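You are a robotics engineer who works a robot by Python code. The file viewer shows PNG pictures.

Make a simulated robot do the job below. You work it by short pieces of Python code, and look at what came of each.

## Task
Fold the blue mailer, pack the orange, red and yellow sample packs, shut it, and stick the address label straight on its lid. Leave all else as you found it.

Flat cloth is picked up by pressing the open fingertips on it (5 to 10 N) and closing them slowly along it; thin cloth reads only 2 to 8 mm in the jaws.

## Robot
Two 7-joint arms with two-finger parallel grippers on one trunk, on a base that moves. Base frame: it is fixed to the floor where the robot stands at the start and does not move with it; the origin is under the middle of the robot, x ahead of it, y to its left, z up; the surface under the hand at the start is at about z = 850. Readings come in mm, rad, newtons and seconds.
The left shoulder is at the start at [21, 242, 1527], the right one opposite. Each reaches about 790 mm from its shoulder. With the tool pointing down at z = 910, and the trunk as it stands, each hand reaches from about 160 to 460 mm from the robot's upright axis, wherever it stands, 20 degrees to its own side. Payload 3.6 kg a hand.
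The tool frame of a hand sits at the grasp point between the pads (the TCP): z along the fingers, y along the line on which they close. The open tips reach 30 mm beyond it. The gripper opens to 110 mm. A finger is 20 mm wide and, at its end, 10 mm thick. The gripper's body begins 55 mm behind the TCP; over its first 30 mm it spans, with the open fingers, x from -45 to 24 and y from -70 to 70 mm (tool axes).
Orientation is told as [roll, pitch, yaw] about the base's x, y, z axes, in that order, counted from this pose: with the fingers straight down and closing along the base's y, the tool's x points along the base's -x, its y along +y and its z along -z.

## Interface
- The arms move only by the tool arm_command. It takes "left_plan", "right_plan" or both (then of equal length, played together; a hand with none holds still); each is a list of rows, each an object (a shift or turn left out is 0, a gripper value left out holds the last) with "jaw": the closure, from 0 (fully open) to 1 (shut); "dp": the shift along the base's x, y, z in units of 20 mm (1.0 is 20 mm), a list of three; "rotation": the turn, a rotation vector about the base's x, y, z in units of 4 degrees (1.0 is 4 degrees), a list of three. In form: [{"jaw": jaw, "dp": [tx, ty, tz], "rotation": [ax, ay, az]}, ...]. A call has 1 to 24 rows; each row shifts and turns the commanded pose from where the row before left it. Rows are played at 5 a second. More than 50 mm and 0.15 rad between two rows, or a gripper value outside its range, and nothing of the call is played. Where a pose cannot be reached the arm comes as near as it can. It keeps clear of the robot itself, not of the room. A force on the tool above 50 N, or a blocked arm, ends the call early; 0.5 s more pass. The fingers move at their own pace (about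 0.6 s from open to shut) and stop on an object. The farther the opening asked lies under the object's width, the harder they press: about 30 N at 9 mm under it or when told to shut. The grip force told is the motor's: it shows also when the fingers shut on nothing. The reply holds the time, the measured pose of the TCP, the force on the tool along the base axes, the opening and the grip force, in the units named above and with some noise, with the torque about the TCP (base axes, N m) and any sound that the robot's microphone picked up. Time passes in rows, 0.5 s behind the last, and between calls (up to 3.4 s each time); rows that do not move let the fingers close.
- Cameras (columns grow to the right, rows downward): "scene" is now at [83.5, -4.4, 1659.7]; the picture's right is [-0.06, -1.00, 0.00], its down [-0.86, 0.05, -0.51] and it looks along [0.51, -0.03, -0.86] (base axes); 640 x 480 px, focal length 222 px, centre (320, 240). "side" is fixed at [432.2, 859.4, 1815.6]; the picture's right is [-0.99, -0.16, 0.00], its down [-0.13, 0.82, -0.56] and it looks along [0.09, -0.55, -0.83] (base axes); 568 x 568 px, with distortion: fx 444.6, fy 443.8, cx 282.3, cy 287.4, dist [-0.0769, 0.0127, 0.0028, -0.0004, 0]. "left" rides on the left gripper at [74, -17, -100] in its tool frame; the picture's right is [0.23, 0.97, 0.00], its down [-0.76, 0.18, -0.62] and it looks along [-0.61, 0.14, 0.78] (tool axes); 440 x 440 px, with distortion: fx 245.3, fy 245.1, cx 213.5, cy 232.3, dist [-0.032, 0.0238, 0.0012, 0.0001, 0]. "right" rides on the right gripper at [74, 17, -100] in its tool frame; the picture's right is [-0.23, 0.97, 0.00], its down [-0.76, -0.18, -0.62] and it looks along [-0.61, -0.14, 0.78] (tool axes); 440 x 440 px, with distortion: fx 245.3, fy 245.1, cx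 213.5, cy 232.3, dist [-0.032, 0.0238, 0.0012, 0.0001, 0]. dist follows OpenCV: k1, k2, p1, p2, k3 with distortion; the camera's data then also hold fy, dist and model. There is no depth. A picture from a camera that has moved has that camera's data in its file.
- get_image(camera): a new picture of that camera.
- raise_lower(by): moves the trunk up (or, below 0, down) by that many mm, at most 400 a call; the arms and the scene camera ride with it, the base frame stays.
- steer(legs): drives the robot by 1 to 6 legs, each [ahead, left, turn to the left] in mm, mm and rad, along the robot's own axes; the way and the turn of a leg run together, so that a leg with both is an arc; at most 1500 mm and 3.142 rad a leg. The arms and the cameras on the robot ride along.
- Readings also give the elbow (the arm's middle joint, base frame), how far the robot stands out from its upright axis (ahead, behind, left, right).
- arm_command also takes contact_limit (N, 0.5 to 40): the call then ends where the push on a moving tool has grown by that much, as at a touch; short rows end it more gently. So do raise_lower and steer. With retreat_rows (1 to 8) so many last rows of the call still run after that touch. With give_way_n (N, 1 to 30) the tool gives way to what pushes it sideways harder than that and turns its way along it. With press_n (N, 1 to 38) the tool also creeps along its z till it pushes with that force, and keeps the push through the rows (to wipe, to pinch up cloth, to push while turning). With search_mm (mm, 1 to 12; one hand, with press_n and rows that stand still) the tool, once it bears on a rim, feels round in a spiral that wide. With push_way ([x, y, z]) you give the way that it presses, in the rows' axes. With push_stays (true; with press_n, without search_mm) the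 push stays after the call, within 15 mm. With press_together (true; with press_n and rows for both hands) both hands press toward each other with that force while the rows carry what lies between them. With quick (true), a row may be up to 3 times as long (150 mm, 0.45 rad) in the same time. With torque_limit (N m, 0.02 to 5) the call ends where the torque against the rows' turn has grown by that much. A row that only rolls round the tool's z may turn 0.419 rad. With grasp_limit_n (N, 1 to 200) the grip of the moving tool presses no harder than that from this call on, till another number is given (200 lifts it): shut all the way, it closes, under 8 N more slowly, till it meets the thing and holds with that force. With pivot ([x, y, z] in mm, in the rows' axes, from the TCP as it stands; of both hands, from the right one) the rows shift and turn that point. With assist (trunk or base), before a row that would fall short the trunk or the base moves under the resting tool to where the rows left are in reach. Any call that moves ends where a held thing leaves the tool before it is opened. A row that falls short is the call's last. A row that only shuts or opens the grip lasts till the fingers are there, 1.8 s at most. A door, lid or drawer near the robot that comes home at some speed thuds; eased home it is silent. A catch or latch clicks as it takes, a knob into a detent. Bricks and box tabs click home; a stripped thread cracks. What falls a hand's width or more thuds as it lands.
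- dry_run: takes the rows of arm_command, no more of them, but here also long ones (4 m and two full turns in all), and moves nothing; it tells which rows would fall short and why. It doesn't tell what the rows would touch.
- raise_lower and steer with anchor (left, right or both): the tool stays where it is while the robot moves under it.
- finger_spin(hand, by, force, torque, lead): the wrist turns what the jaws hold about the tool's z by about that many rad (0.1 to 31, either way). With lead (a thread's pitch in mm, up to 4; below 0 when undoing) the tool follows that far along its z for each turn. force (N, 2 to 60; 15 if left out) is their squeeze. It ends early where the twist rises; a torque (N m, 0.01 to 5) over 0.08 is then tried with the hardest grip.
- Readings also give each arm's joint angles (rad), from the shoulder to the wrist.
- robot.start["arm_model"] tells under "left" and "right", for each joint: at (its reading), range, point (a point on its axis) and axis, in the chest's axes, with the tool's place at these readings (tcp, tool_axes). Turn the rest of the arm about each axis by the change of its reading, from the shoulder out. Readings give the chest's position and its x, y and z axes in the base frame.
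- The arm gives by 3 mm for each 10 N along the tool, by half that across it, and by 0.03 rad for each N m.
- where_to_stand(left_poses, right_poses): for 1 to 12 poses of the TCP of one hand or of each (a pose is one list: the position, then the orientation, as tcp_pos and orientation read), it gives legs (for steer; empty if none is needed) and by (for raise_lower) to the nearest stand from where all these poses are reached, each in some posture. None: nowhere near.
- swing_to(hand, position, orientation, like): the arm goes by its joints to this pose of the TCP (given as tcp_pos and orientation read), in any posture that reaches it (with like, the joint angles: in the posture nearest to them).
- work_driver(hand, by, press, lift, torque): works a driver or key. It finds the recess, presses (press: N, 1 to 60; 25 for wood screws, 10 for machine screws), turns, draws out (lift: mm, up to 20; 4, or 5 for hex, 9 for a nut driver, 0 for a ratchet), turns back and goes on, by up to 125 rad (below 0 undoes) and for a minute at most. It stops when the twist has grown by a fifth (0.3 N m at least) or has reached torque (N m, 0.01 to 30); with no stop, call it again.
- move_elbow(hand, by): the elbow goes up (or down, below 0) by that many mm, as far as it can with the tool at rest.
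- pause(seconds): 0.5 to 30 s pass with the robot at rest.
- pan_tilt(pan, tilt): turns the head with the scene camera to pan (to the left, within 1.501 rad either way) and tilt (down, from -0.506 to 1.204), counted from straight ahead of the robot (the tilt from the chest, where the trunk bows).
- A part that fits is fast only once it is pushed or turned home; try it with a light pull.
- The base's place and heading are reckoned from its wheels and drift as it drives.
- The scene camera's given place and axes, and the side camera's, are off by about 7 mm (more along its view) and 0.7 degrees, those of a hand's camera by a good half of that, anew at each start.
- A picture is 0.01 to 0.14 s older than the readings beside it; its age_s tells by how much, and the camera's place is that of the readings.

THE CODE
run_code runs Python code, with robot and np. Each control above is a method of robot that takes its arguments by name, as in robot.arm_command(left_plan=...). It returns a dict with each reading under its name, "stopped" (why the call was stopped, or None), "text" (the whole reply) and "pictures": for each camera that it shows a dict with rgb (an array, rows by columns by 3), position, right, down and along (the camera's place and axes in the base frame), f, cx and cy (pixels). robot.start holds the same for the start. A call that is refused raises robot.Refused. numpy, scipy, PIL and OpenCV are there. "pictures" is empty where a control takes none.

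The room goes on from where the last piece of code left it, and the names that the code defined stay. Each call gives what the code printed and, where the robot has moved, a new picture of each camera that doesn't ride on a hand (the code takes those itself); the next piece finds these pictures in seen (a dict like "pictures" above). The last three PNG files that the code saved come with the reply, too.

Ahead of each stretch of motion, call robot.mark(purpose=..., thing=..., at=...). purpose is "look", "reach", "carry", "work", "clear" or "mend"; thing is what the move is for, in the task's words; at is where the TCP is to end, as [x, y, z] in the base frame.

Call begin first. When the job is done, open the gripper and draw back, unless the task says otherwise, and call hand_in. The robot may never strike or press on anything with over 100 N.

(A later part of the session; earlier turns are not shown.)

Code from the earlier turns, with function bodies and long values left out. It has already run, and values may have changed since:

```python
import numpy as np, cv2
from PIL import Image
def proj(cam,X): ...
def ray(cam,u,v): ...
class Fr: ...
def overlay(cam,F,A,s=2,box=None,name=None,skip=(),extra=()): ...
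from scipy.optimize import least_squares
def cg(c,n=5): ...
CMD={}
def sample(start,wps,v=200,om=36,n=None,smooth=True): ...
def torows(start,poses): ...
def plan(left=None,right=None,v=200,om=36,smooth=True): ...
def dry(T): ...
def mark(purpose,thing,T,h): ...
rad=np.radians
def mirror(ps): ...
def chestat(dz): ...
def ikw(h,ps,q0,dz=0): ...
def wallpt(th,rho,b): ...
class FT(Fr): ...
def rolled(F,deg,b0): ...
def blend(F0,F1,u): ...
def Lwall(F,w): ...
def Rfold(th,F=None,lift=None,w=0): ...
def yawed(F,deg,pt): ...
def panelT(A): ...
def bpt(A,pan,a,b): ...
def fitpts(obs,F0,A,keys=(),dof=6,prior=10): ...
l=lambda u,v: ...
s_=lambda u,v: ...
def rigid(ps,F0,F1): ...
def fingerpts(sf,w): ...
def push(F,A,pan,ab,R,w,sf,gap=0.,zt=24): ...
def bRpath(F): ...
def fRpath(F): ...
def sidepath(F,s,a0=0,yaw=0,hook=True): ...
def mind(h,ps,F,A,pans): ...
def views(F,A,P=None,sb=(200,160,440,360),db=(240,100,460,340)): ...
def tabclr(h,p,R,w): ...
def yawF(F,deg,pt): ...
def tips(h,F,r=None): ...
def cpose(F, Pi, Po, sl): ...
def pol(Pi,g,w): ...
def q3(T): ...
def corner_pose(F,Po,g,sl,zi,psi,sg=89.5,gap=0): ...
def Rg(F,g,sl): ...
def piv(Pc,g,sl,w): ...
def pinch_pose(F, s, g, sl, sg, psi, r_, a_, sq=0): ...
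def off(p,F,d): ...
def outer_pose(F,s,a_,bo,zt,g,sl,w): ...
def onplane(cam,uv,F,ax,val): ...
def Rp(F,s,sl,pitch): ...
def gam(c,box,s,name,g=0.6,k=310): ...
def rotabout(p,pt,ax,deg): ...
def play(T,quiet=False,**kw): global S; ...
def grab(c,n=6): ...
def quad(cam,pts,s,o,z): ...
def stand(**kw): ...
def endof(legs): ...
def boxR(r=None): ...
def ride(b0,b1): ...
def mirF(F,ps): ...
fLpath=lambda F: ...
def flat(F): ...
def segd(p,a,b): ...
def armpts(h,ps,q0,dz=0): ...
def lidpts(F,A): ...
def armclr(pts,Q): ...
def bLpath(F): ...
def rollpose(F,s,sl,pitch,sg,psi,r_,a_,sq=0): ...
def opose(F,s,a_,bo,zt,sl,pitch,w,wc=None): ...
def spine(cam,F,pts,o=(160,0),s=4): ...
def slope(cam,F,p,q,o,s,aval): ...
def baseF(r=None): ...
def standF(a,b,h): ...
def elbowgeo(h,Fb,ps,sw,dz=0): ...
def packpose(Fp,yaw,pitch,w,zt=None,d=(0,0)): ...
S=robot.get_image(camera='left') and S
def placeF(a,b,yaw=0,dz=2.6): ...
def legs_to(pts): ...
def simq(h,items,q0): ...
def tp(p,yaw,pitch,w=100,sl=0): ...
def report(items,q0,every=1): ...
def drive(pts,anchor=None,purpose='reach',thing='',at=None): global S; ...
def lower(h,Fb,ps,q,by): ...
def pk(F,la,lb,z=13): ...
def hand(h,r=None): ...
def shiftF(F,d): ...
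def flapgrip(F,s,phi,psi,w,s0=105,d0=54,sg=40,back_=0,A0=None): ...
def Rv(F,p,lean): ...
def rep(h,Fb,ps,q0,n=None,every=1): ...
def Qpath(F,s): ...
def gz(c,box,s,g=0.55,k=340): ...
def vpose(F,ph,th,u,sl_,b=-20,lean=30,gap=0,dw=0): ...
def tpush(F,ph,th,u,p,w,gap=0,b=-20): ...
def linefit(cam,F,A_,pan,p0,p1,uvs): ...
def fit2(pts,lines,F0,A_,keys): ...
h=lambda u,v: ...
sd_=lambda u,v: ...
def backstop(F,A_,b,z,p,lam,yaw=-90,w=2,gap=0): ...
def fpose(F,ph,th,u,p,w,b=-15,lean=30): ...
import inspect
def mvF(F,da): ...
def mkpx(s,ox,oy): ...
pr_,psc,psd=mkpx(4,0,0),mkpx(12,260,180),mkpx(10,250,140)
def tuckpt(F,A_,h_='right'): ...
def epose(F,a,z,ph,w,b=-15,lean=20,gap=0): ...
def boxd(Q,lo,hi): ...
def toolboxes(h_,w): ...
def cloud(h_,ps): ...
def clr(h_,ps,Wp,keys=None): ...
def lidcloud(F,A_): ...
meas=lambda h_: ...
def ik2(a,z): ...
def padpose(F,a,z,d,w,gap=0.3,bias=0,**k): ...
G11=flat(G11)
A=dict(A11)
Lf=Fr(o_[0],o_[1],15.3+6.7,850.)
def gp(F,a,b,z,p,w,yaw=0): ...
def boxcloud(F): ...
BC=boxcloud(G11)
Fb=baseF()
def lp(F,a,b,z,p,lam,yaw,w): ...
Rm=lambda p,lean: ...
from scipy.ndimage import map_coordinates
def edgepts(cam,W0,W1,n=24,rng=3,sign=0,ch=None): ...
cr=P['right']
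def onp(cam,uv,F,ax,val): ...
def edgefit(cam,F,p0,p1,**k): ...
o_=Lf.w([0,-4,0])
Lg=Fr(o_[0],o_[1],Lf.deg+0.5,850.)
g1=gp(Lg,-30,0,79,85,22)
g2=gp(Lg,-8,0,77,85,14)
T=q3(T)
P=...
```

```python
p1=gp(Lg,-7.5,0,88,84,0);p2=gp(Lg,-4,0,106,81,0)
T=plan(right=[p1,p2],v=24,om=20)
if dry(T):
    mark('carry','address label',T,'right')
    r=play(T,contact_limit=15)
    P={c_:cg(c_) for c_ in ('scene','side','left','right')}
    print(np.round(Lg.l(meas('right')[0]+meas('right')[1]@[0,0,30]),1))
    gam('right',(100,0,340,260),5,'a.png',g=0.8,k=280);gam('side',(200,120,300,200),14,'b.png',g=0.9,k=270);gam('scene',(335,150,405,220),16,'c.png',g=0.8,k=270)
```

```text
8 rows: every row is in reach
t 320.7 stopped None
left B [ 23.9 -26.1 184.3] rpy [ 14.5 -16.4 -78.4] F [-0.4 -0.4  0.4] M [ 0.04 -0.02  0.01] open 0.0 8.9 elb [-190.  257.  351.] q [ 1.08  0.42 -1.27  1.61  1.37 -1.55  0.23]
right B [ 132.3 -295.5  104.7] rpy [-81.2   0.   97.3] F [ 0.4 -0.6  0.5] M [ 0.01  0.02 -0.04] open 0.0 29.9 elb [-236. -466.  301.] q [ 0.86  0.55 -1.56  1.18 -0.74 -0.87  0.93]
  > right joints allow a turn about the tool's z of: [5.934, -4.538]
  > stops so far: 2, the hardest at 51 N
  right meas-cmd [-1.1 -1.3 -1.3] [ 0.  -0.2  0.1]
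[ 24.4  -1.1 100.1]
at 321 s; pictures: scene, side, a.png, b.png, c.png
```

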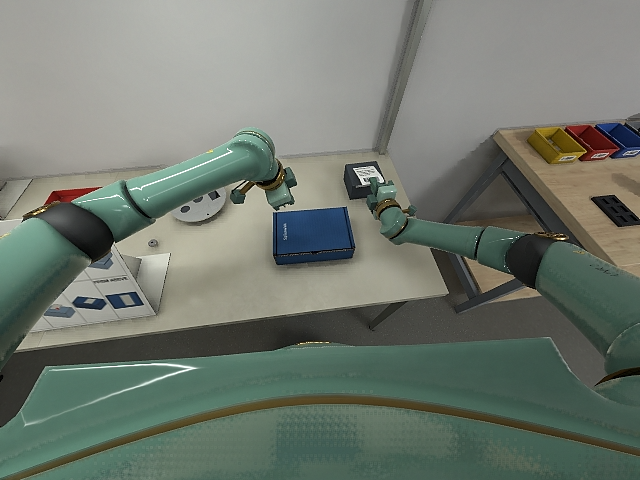

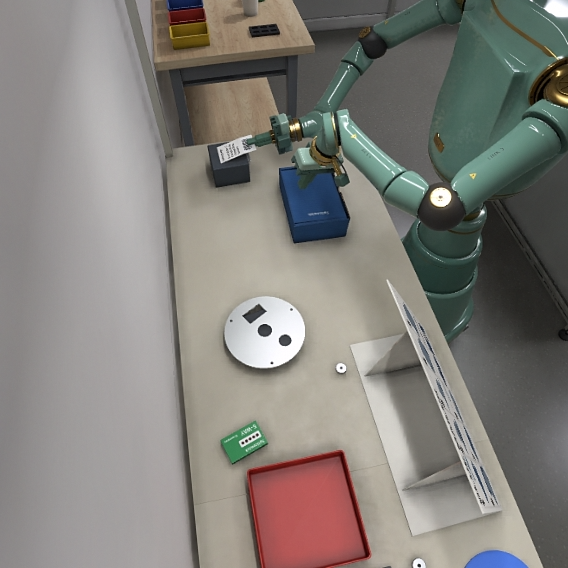

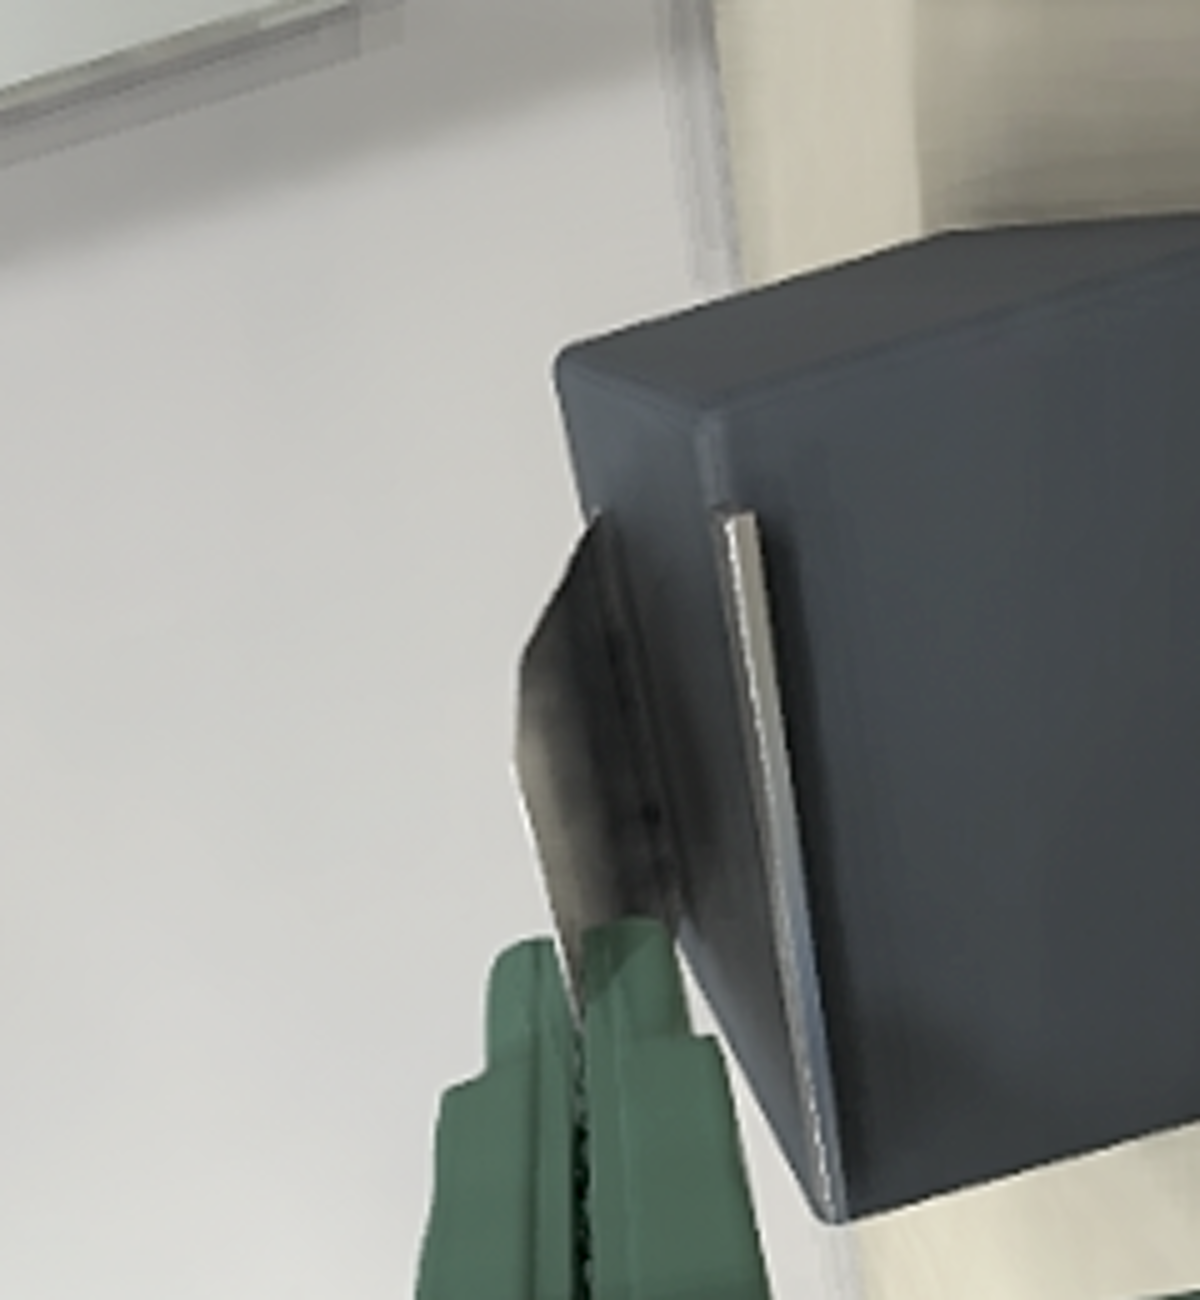

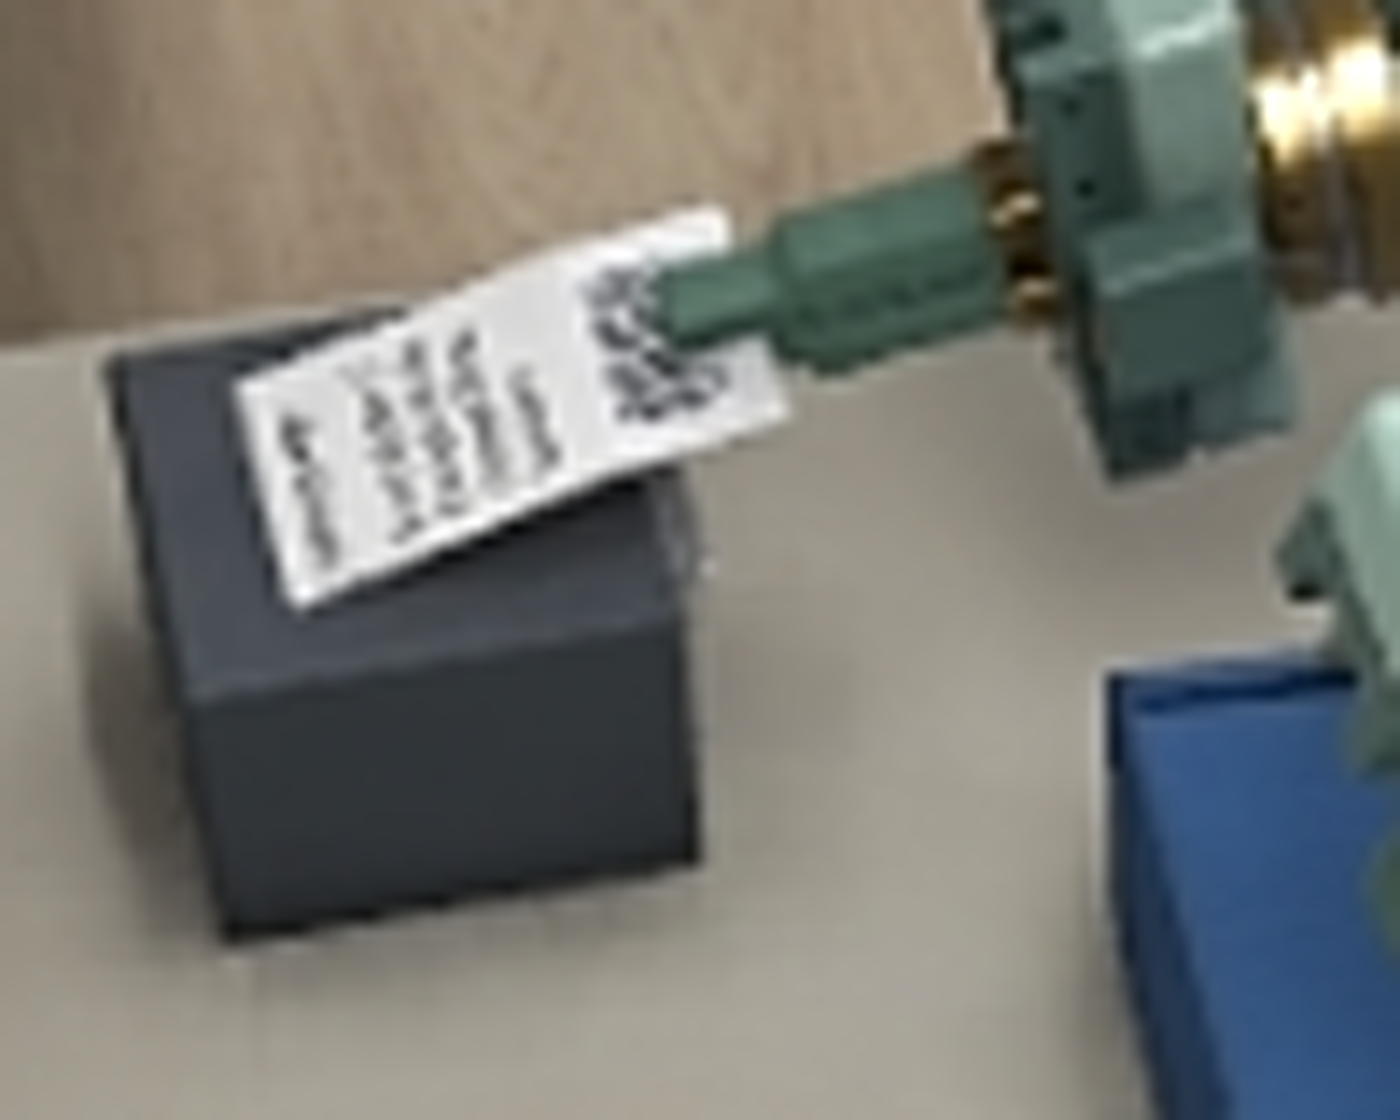

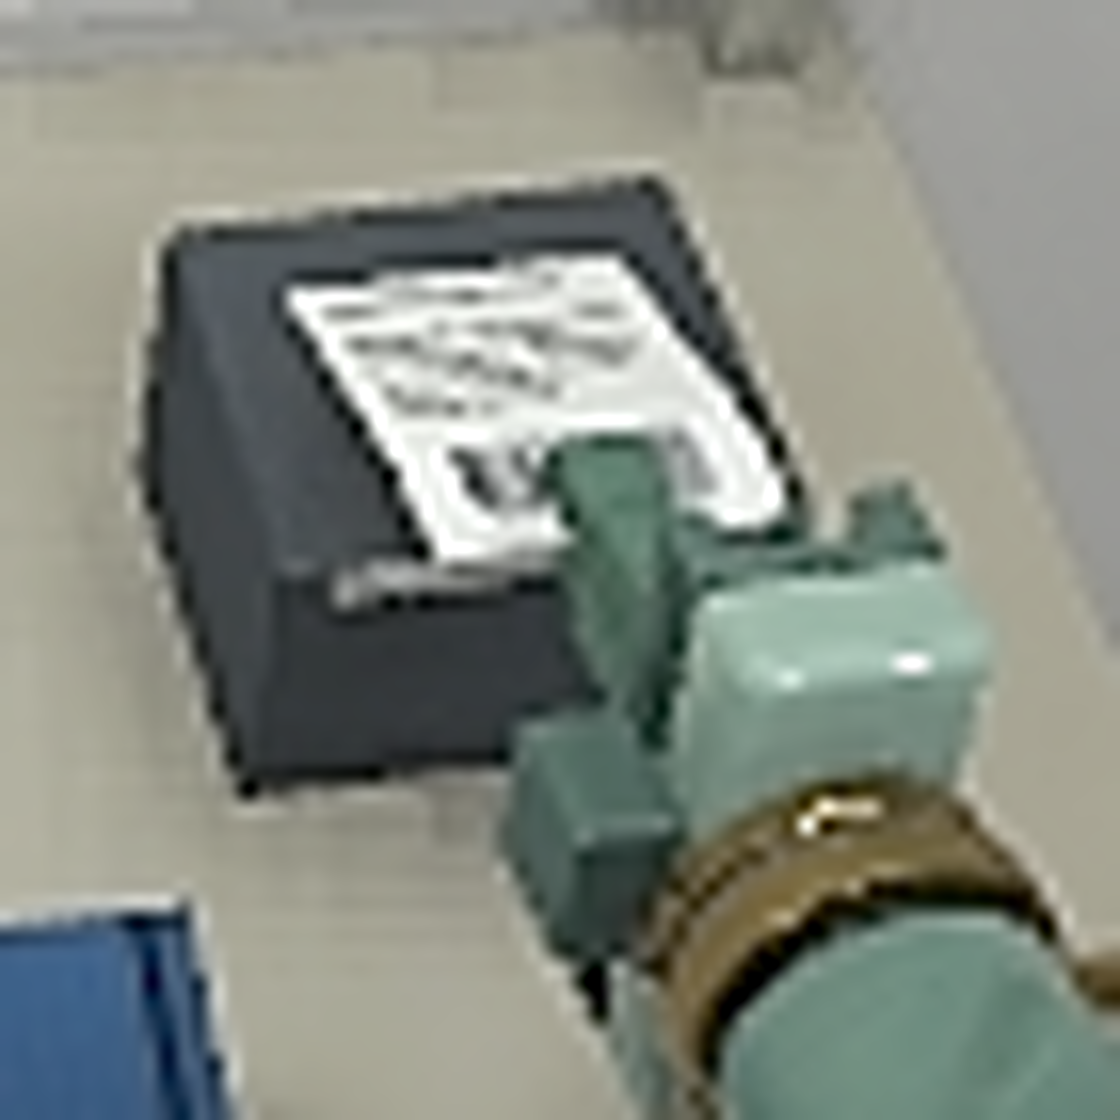

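```python
W=[gp(Lg,-4,2,140,84,0),gp(Lg,-45,55,156,85,0),gp(G11,-45,-62,154,85,0),gp(G11,-63,0,142,85,0)]
T=plan(right=W,v=150,om=30)
LC=cloud('left',meas('left'))
res=simq('right',[(Fb,p_) for p_ in T['right']],np.array(S['right_joint angles']))
for ps,(q,e,pp) in zip(T['right'],res):
    lab=np.array([[x,y,z] for x in(-38,0,38) for y in (0,) for z in (10,50,90,124)],float)@ps[1].T+ps[0]
    print(np.round(G11.l(ps[0])),np.round(q,2),min(clr('right',ps,LC).values()),min(clr('left',meas('left'),lab).values()),np.round(pp[3]))
dry(T)
```

```text
[ 130. -212.  123.] [ 0.87  0.58 -1.55  1.24 -0.7  -0.88  0.89] 187.8 238.5 [-237. -473.  310.]
[ 129. -208.  142.] [ 0.88  0.6  -1.53  1.3  -0.68 -0.92  0.87] 182.5 232.5 [-238. -480.  314.]
[ 113. -189.  151.] [ 0.86  0.61 -1.52  1.41 -0.62 -0.99  0.8 ] 162.0 208.7 [-242. -483.  312.]
[  90. -164.  155.] [ 0.82  0.61 -1.51  1.51 -0.57 -1.09  0.74] 135.6 178.3 [-249. -481.  304.]
[  69. -146.  155.] [ 0.78  0.6  -1.5   1.58 -0.54 -1.17  0.71] 116.5 156.3 [-256. -479.  295.]
[  45. -130.  155.] [ 0.73  0.58 -1.49  1.65 -0.52 -1.26  0.68] 103.6 136.0 [-265. -476.  285.]
[  20. -114.  155.] [ 0.68  0.57 -1.48  1.71 -0.51 -1.35  0.65] 89.3 119.8 [-275. -472.  274.]
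[ -4. -98. 155.] [ 0.63  0.55 -1.48  1.76 -0.51 -1.43  0.64] 74.4 103.3 [-285. -466.  263.]
[-26. -82. 155.] [ 0.58  0.51 -1.48  1.8  -0.51 -1.51  0.62] 66.9 88.5 [-294. -456.  252.]
[-43. -64. 154.] [ 0.54  0.47 -1.48  1.81 -0.52 -1.57  0.61] 65.5 71.2 [-302. -444.  242.]
[-55. -42. 151.] [ 0.51  0.41 -1.49  1.79 -0.53 -1.61  0.6 ] 66.2 50.0 [-306. -426.  232.]
[-61. -15. 145.] [ 0.49  0.32 -1.5   1.72 -0.54 -1.64  0.6 ] 67.9 29.4 [-308. -400.  223.]
[-63.   0. 142.] [ 0.49  0.28 -1.5   1.68 -0.55 -1.65  0.6 ] 67.6 25.6 [-309. -386.  219.]
13 rows: every row is in reach
at 321 s; pictures: scene, side
```

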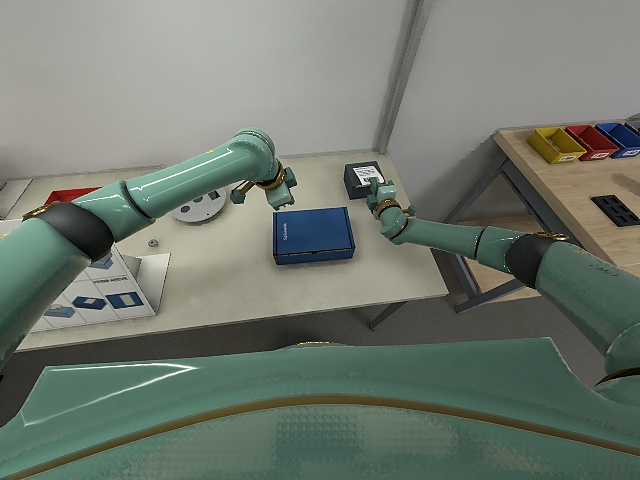

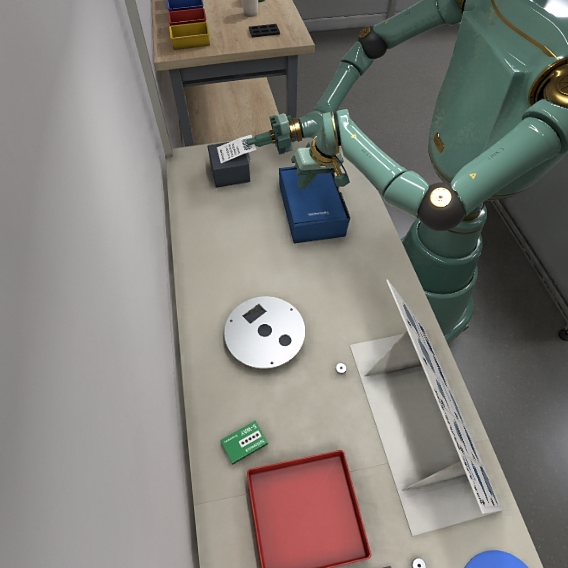

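```python
P0={c_:cg(c_,12) for c_ in ('scene','side','left')}
for c_ in ('left','scene','side'):
    cam=P0[c_];rg=5 if c_=='left' else 2
    print(c_,'back',edgefit(cam,G11,(75.3,-90,72.3),(75.3,90,72.3),rng=rg),
      'lidfront',edgefit(cam,G11,(-71,-90,71.5),(-71,40 if c_=='left' else 90,71.5),rng=rg),
      'lidleft',edgefit(cam,G11,(-30,105.5,72),(60,105.5,72),rng=rg),
      'lidright',edgefit(cam,G11,(-60,-105.5,72),(60,-105.5,72),rng=rg),
      'outR',edgefit(cam,G11,(-65,-116,72.5),(65,-116,72.5),rng=rg),'frontfoot',edgefit(cam,G11,(-75.5,-100,0.5),(-75.5,100,0.5),rng=rg) if c_=='scene' else '',
      'leftfoot',edgefit(cam,G11,(-65,116.6,0.5),(65,116.6,0.5),rng=rg) if c_=='side' else '')
mark('carry','address label',T,'right')
r=play(T)
P={c_:cg(c_,10) for c_ in ('scene','side','left','right')}
Image.fromarray(np.hstack([cv2.resize(P[c_]['rgb'],None,fx=2,fy=2,interpolation=cv2.INTER_CUBIC) for c_ in ('left','right')])).save('a.png')
gam('side',(260,130,370,250),10,'b.png',g=0.9,k=270);gam('scene',(260,185,370,280),12,'c.png',g=0.8,k=270)
```

```text
left back (74.6, -0.07, 0.07) lidfront (-70.0, 0.17, 0.08) lidleft (107.3, -0.49, 0.29) lidright (-115.7, -0.85, 0.16) outR (-116.7, -0.02, 0.15) frontfoot  leftfoot 
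scene back (74.7, -0.08, 0.66) lidfront (-73.3, -0.13, 2.13) lidleft (104.6, -0.88, 0.19) lidright (-108.9, -0.21, 0.43) outR (-116.9, 0.1, 0.32) frontfoot (-73.9, -0.09, 0.68) leftfoot 
side back (75.4, 0.4, 0.25) lidfront (-74.4, 1.92, 1.19) lidleft (108.0, -1.58, 1.25) lidright (-108.7, -4.95, 4.37) outR (-114.3, 1.29, 1.25) frontfoot  leftfoot (120.6, 0.37, 0.3)
t 323.7 stopped None
left B [ 23.7 -26.3 184.4] rpy [ 14.5 -16.4 -78.4] F [ 0.7  0.5 -0.3] M [0.01 0.01 0.  ] open 0.0 8.9 elb [-188.  257.  354.] q [ 1.08  0.42 -1.27  1.61  1.37 -1.55  0.23]
right B [-74.6 -94.8 142.7] rpy [-85.    0.1  93.6] F [ 0.  -0.2 -0.5] M [ 0.01 -0.   -0.05] open 0.0 30.2 elb [-309. -388.  219.] q [ 0.49  0.28 -1.52  1.69 -0.53 -1.67  0.61]
  > right joints allow a turn about the tool's z of: [2.793, -4.887]
  > stops so far: 2, the hardest at 51 N
  right meas-cmd [-1.9  0.2  0.2] [-0.1  0.  -0. ]
at 324 s; pictures: scene, side, a.png, b.png, c.png
```

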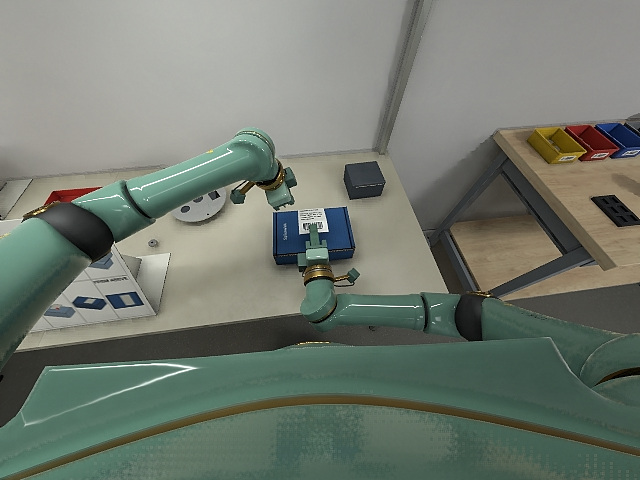

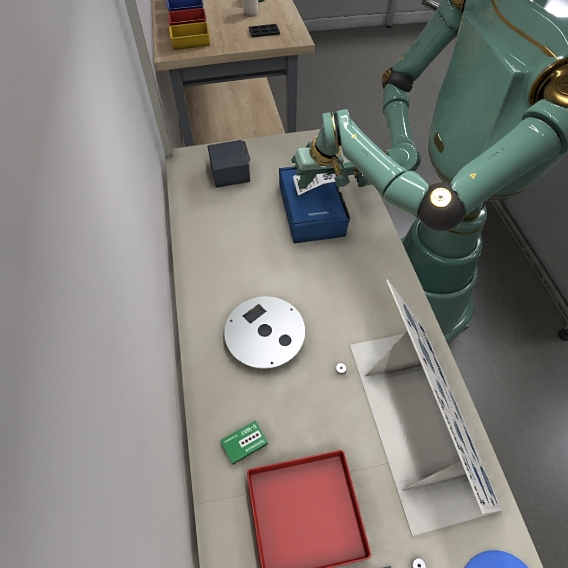

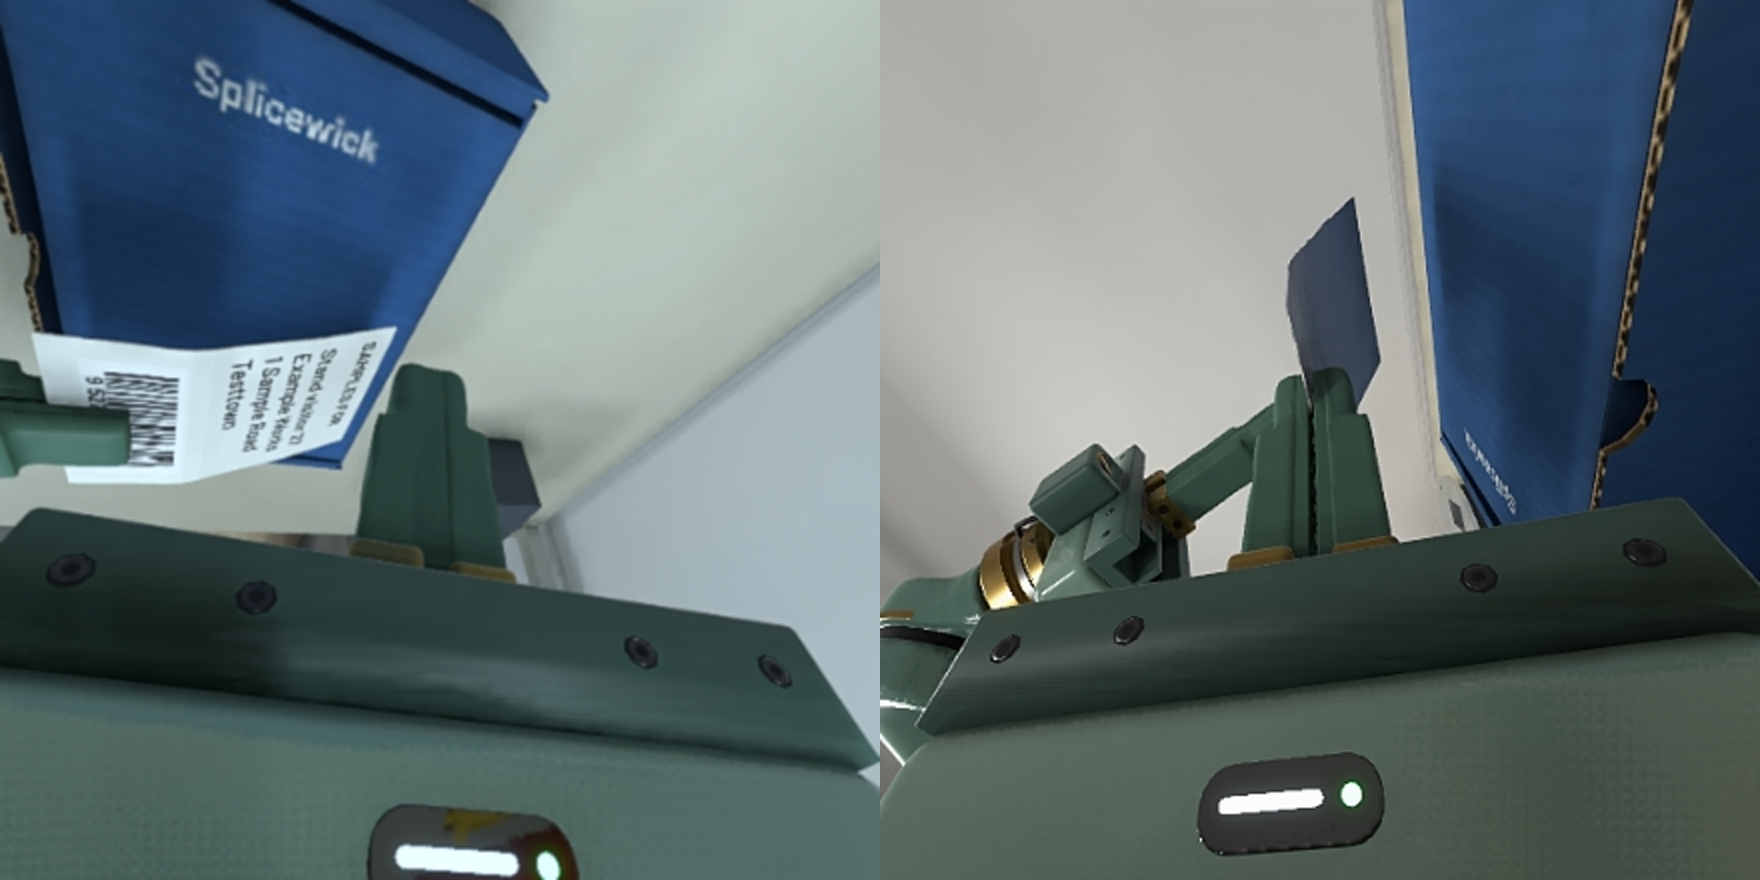

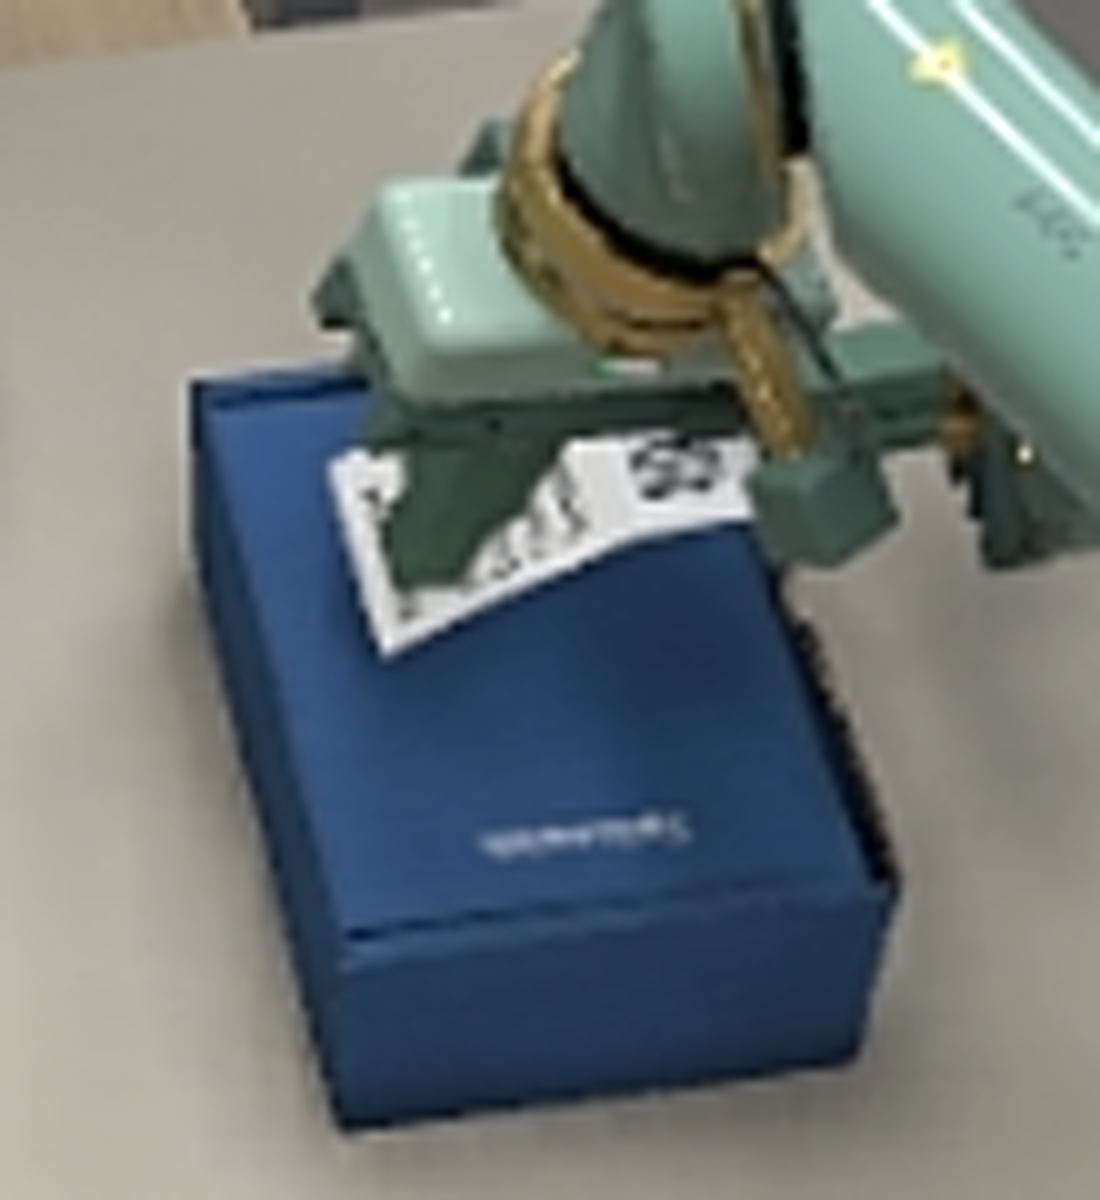

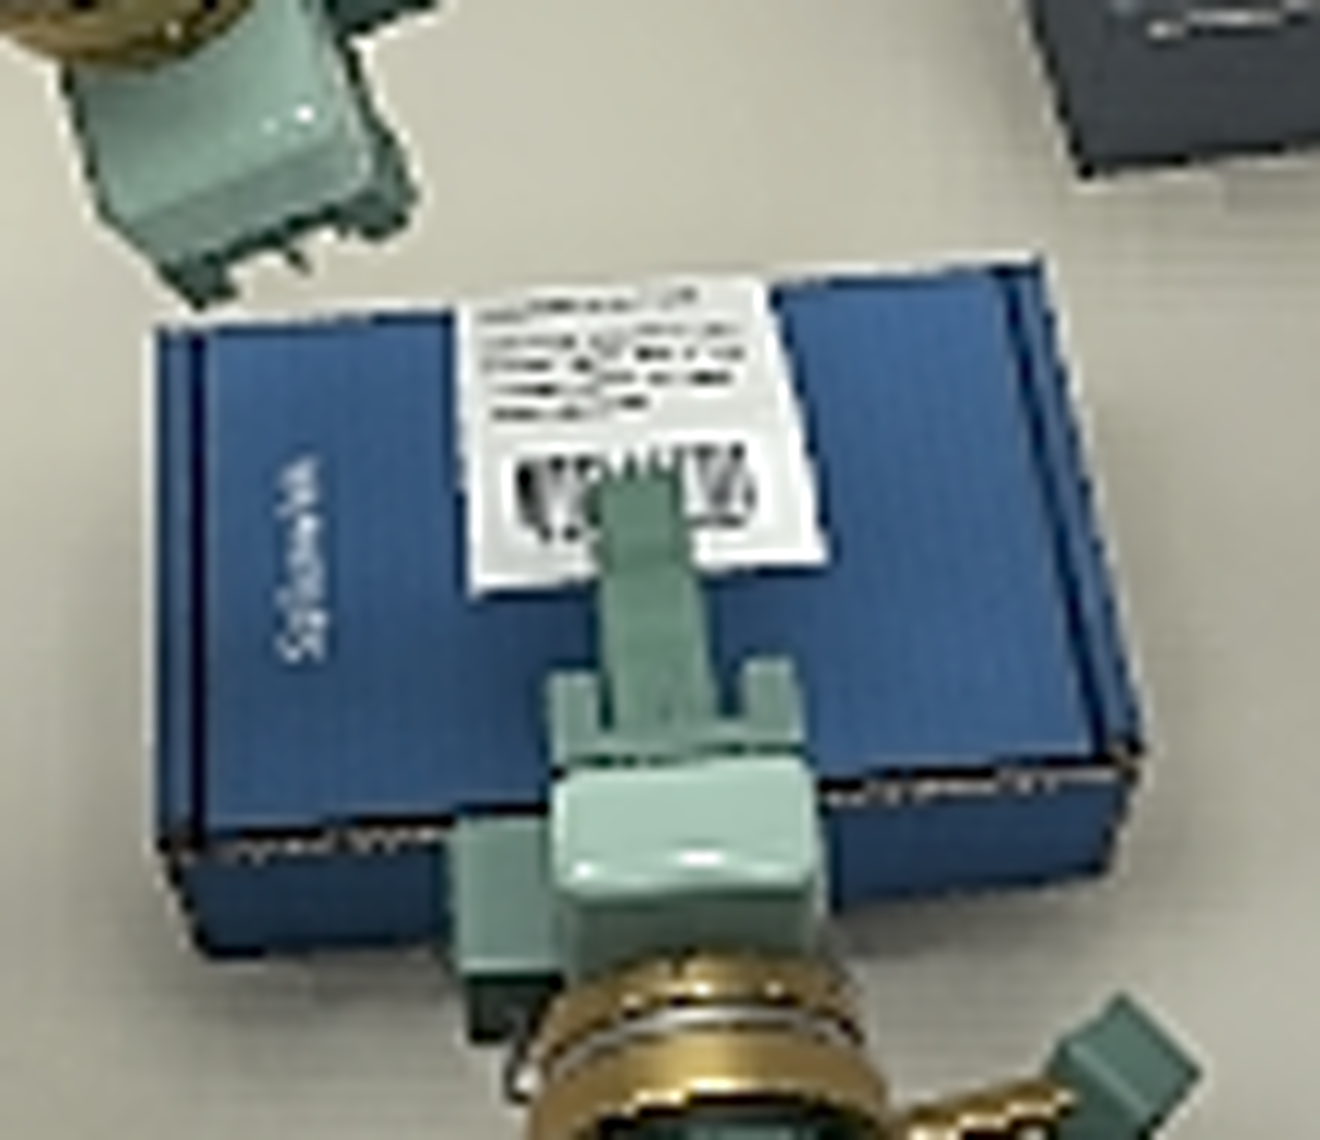

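```python
p2x=mkpx(2,0,0);p2r=lambda x,y:p2x(x-880,y);psc3=mkpx(12,260,185)
ps=meas('right')
def labpt(z,s,y,ps=ps):
    # z: lateral offset, front edge along tool z, yaw, hinge1, hinge2, length, half width, height offset, roll
    L=z[5]/3;a1=rad(z[3]);a2=rad(z[3]+z[4]);u=min(s,1)*L+np.clip(s-1,0,1)*L*np.cos(a1)+np.clip(s-2,0,1)*L*np.cos(a2);d=np.clip(s-1,0,1)*L*np.sin(a1)+np.clip(s-2,0,1)*L*np.sin(a2)
    v=y*z[6];ya=rad(z[2]);U=u*np.cos(ya)-v*np.sin(ya);V=u*np.sin(ya)+v*np.cos(ya)
    return ps[0]+ps[1]@[-(V+z[0]),d+z[7],U+z[1]]
obs=[(P['left'],0,1,p2x(33,333)),(P['left'],0,-1,p2x(70,483)),(P['left'],3,1,p2x(396,326)),(P['left'],3,-1,p2x(341,440)),(P['left'],1,1,p2x(193,349)),(P['left'],1,-1,p2x(186,483)),
     (P['right'],3,-1,p2r(1353,198)),(P['right'],3,1,p2r(1380,358)),(P['right'],1,-1,p2r(1288,267)),(P['right'],0,-1,p2r(1287,305)),
     (P['scene'],0,1,psc3(476,597)),(P['scene'],0,-1,psc3(828,562)),(P['scene'],3,1,psc3(455,305)),(P['scene'],3,-1,psc3(768,282))]
def res(z): return np.concatenate([proj(c_,labpt(z,s,y))-uv for c_,s,y,uv in obs]+[[z[7]/1]])
sol=least_squares(res,[0,9,0,15,3,114,38,0],loss='soft_l1');ZL=sol.x;print(np.round(ZL,1),np.round(sol.fun,1))
for s in range(4): print(s,np.round(G11.l(labpt(ZL,s,1)),1),np.round(G11.l(labpt(ZL,s,-1)),1))
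zf=G11.l(labpt(ZL,0,0))[2];zb=G11.l(labpt(ZL,3,0))[2];af=G11.l(labpt(ZL,0,0))[0];ab=G11.l(labpt(ZL,3,0))[0]
print('left cam front',edgefit(P['left'],G11,(af,14,zf),(af,35,zf),rng=4),'far',edgefit(P['left'],G11,(ab,-30,zb),(ab,33,zb),rng=4))
print('scene front',edgefit(P['scene'],G11,(af,-35,zf),(af,35,zf),rng=2))
```

```text
[ -1.4   9.2   0.3  19.7  -0.  112.6  37.4   0.5] [-0.2 -0.2 -0.1 -0.5  0.1  0.2 -0.2 -0.8  0.8  1.1 -1.6 -0.4 -0.1  0.3  0.1  1.4  0.5 -2.6 -1.   0.1 -0.  -0.7 -0.6 -0.4  0.2 -0.2 -0.7 -0.5  0.5]
0 [-56.   36.3 140.8] [-55.6 -38.6 140.9]
1 [-18.6  36.5 137.5] [-18.2 -38.4 137.6]
2 [ 15.5  36.6 121.8] [ 15.9 -38.2 121.9]
3 [ 49.6  36.8 106.1] [ 50.  -38.1 106.2]
left cam front (-56.4, -0.0, 0.03) far (50.2, 0.22, 0.07)
scene front (-55.9, 0.38, 0.59)
at 324 s; pictures: none, as the robot has not moved
```

```python
dy=-0.15
WR=[gp(G11,-53.2,0.8,115,81,0,dy),gp(G11,-58.8,0.8,101.5,80,0,dy),gp(G11,-60.3,0.8,91.5,80,0,dy)]
WL=[lp(G11,43,22,122,16,9,-83,0),lp(G11,40,0,90,15,5,-86,0)]
T=plan(left=WL,right=WR,v=55,om=20)
for i in range(len(T['left'])):
    print(np.round(G11.l(T['right'][i][0]),1),np.round(G11.l(T['left'][i][0]+T['left'][i][1]@[0,0,30]),1),min(clr('right',T['right'][i],cloud('left',T['left'][i])).items(),key=lambda x:x[1]),min(clr('right',T['right'][i],BC).items(),key=lambda x:x[1]))
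pl=lp(G11,40,0,72,15,5,-86,0);print(min(clr('right',WR[-1],cloud('left',pl)).items(),key=lambda x:x[1]))
pe=lp(G11,-50,0,72,15,5,-86,0);pb=gp(G11,-109.5,-16,67,85,0);print(min(clr('right',pb,cloud('left',pe)).items(),key=lambda x:x[1]))
res=simq('left',[(Fb,p_) for p_ in T['left']+sample(pl,[pe],v=100)],np.array(S['left_joint angles']));print([np.round(x[0],2) for x in res[::4]+res[-1:]],robot.start['arm_model']['left']['range'])
print(robot.dry_run(left_plan=torows(CMD['left'],WL+[pl,pl,pl,pe]),right_plan=torows(CMD['right'],WR+[off(WR[-1],G11,[-52,0,0]),pb,pb]))['text'])
dry(T)
```

```text
[-60.5   0.2 138.8] [ 47.3  50.6 151.1] ('body', 64.4) ('body', 42.8)
[-56.8   0.4 132.5] [ 46.   42.3 144.7] ('body', 56.6) ('body', 39.4)
[-54.5   0.6 126.2] [ 44.8  34.4 137.9] ('body', 50.6) ('f+', 37.3)
[-53.4   0.8 120. ] [ 43.7  27.1 130.7] ('body', 46.2) ('f+', 31.0)
[-53.3   0.8 113.8] [ 42.8  20.3 123.1] ('body', 43.2) ('f+', 24.7)
[-56.    0.8 107.6] [ 41.8  13.9 115. ] ('body', 43.9) ('f+', 18.5)
[-58.8   0.8 101.4] [ 41.    8.  106.3] ('body', 45.3) ('f+', 12.5)
[-60.    0.8  94.9] [40.3  2.5 97. ] ('body', 45.8) ('f+', 5.9)
[-60.3   0.8  91.5] [40.  -0.  92.3] ('body', 45.8) ('f+', 2.5)
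('f-', 32.0)
('body', 15.7)
[array([ 1.08,  0.4 , -1.28,  1.58,  1.37, -1.55,  0.21]), array([ 1.08,  0.26, -1.35,  1.44,  1.32, -1.58,  0.2 ]), array([ 1.07,  0.14, -1.39,  1.29,  1.28, -1.58,  0.16]), array([ 0.99,  0.2 , -1.46,  1.52,  1.22, -1.65,  0.36]), array([ 0.97,  0.23, -1.48,  1.62,  1.21, -1.7 ,  0.46])] [[-1.15192, 2.96706], [-0.40143, 2.56563], [-2.56563, 2.56563], [0.03491, 2.51327], [-2.86234, 2.86234], [-2.86234, 2.86234], [-3.00197, 3.00197]]
every row is in reach
9 rows: every row is in reach
at 324 s; pictures: scene, side
```

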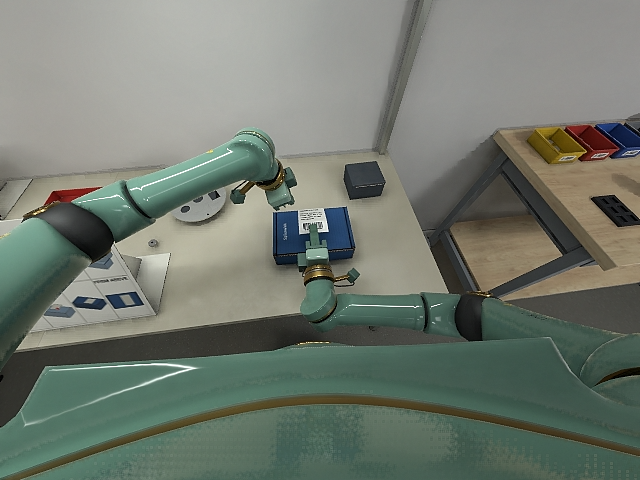

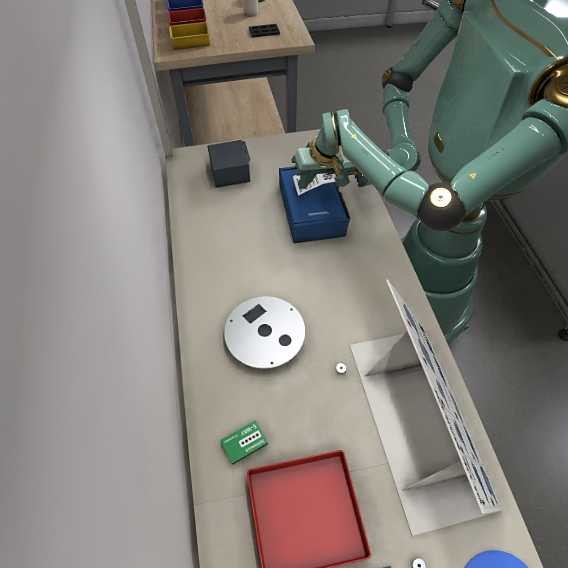

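```python
mark('carry','address label',T,'right')
r=play(T)
P={c_:cg(c_,10) for c_ in ('scene','side','left','right')}
TGT=G11.w(np.array([[-54.6,37.4,72.8],[58,37.4,72.8],[58,-37.4,72.8],[-54.6,-37.4,72.8]]))
Image.fromarray(np.hstack([overlay(P[c_],G11,A,s=2,skip=('fL','fR','bL','bR','dL','dR','iL','iR','t','floor'),extra=[TGT]) for c_ in ('left','right')])).save('a.png')
gam('side',(260,130,370,250),10,'b.png',g=0.9,k=270);gam('scene',(260,185,370,280),12,'c.png',g=0.8,k=270)
```

```text
t 325.8 stopped None
left B [ 19.9 -88.1 121.9] rpy [ 14.5  -5.8 -83.6] F [ 0.5 -0.  -0.7] M [0.01 0.01 0.  ] open 0.0 8.7 elb [-176.  173.  339.] q [ 1.07  0.14 -1.39  1.3   1.29 -1.59  0.17]
right B [-71.2 -94.5  90.8] rpy [-80.2  -0.2  93.7] F [ 0.1  0.3 -0.4] M [ 0.04 -0.02  0.  ] open 0.0 29.8 elb [-314. -376.  216.] q [ 0.47  0.24 -1.52  1.54 -0.53 -1.58  0.66]
  > left joints allow a turn about the tool's z of: [3.142, -3.142]
  > right joints allow a turn about the tool's z of: [2.793, -4.712]
  > stops so far: 2, the hardest at 51 N
  left meas-cmd [-2.4 -1.8  0.3] [-0.   0.2  0.1]
  right meas-cmd [-1.2 -0.5 -1.2] [ 0.2 -0.2  0.2]
at 326 s; pictures: scene, side, a.png, b.png, c.png
```

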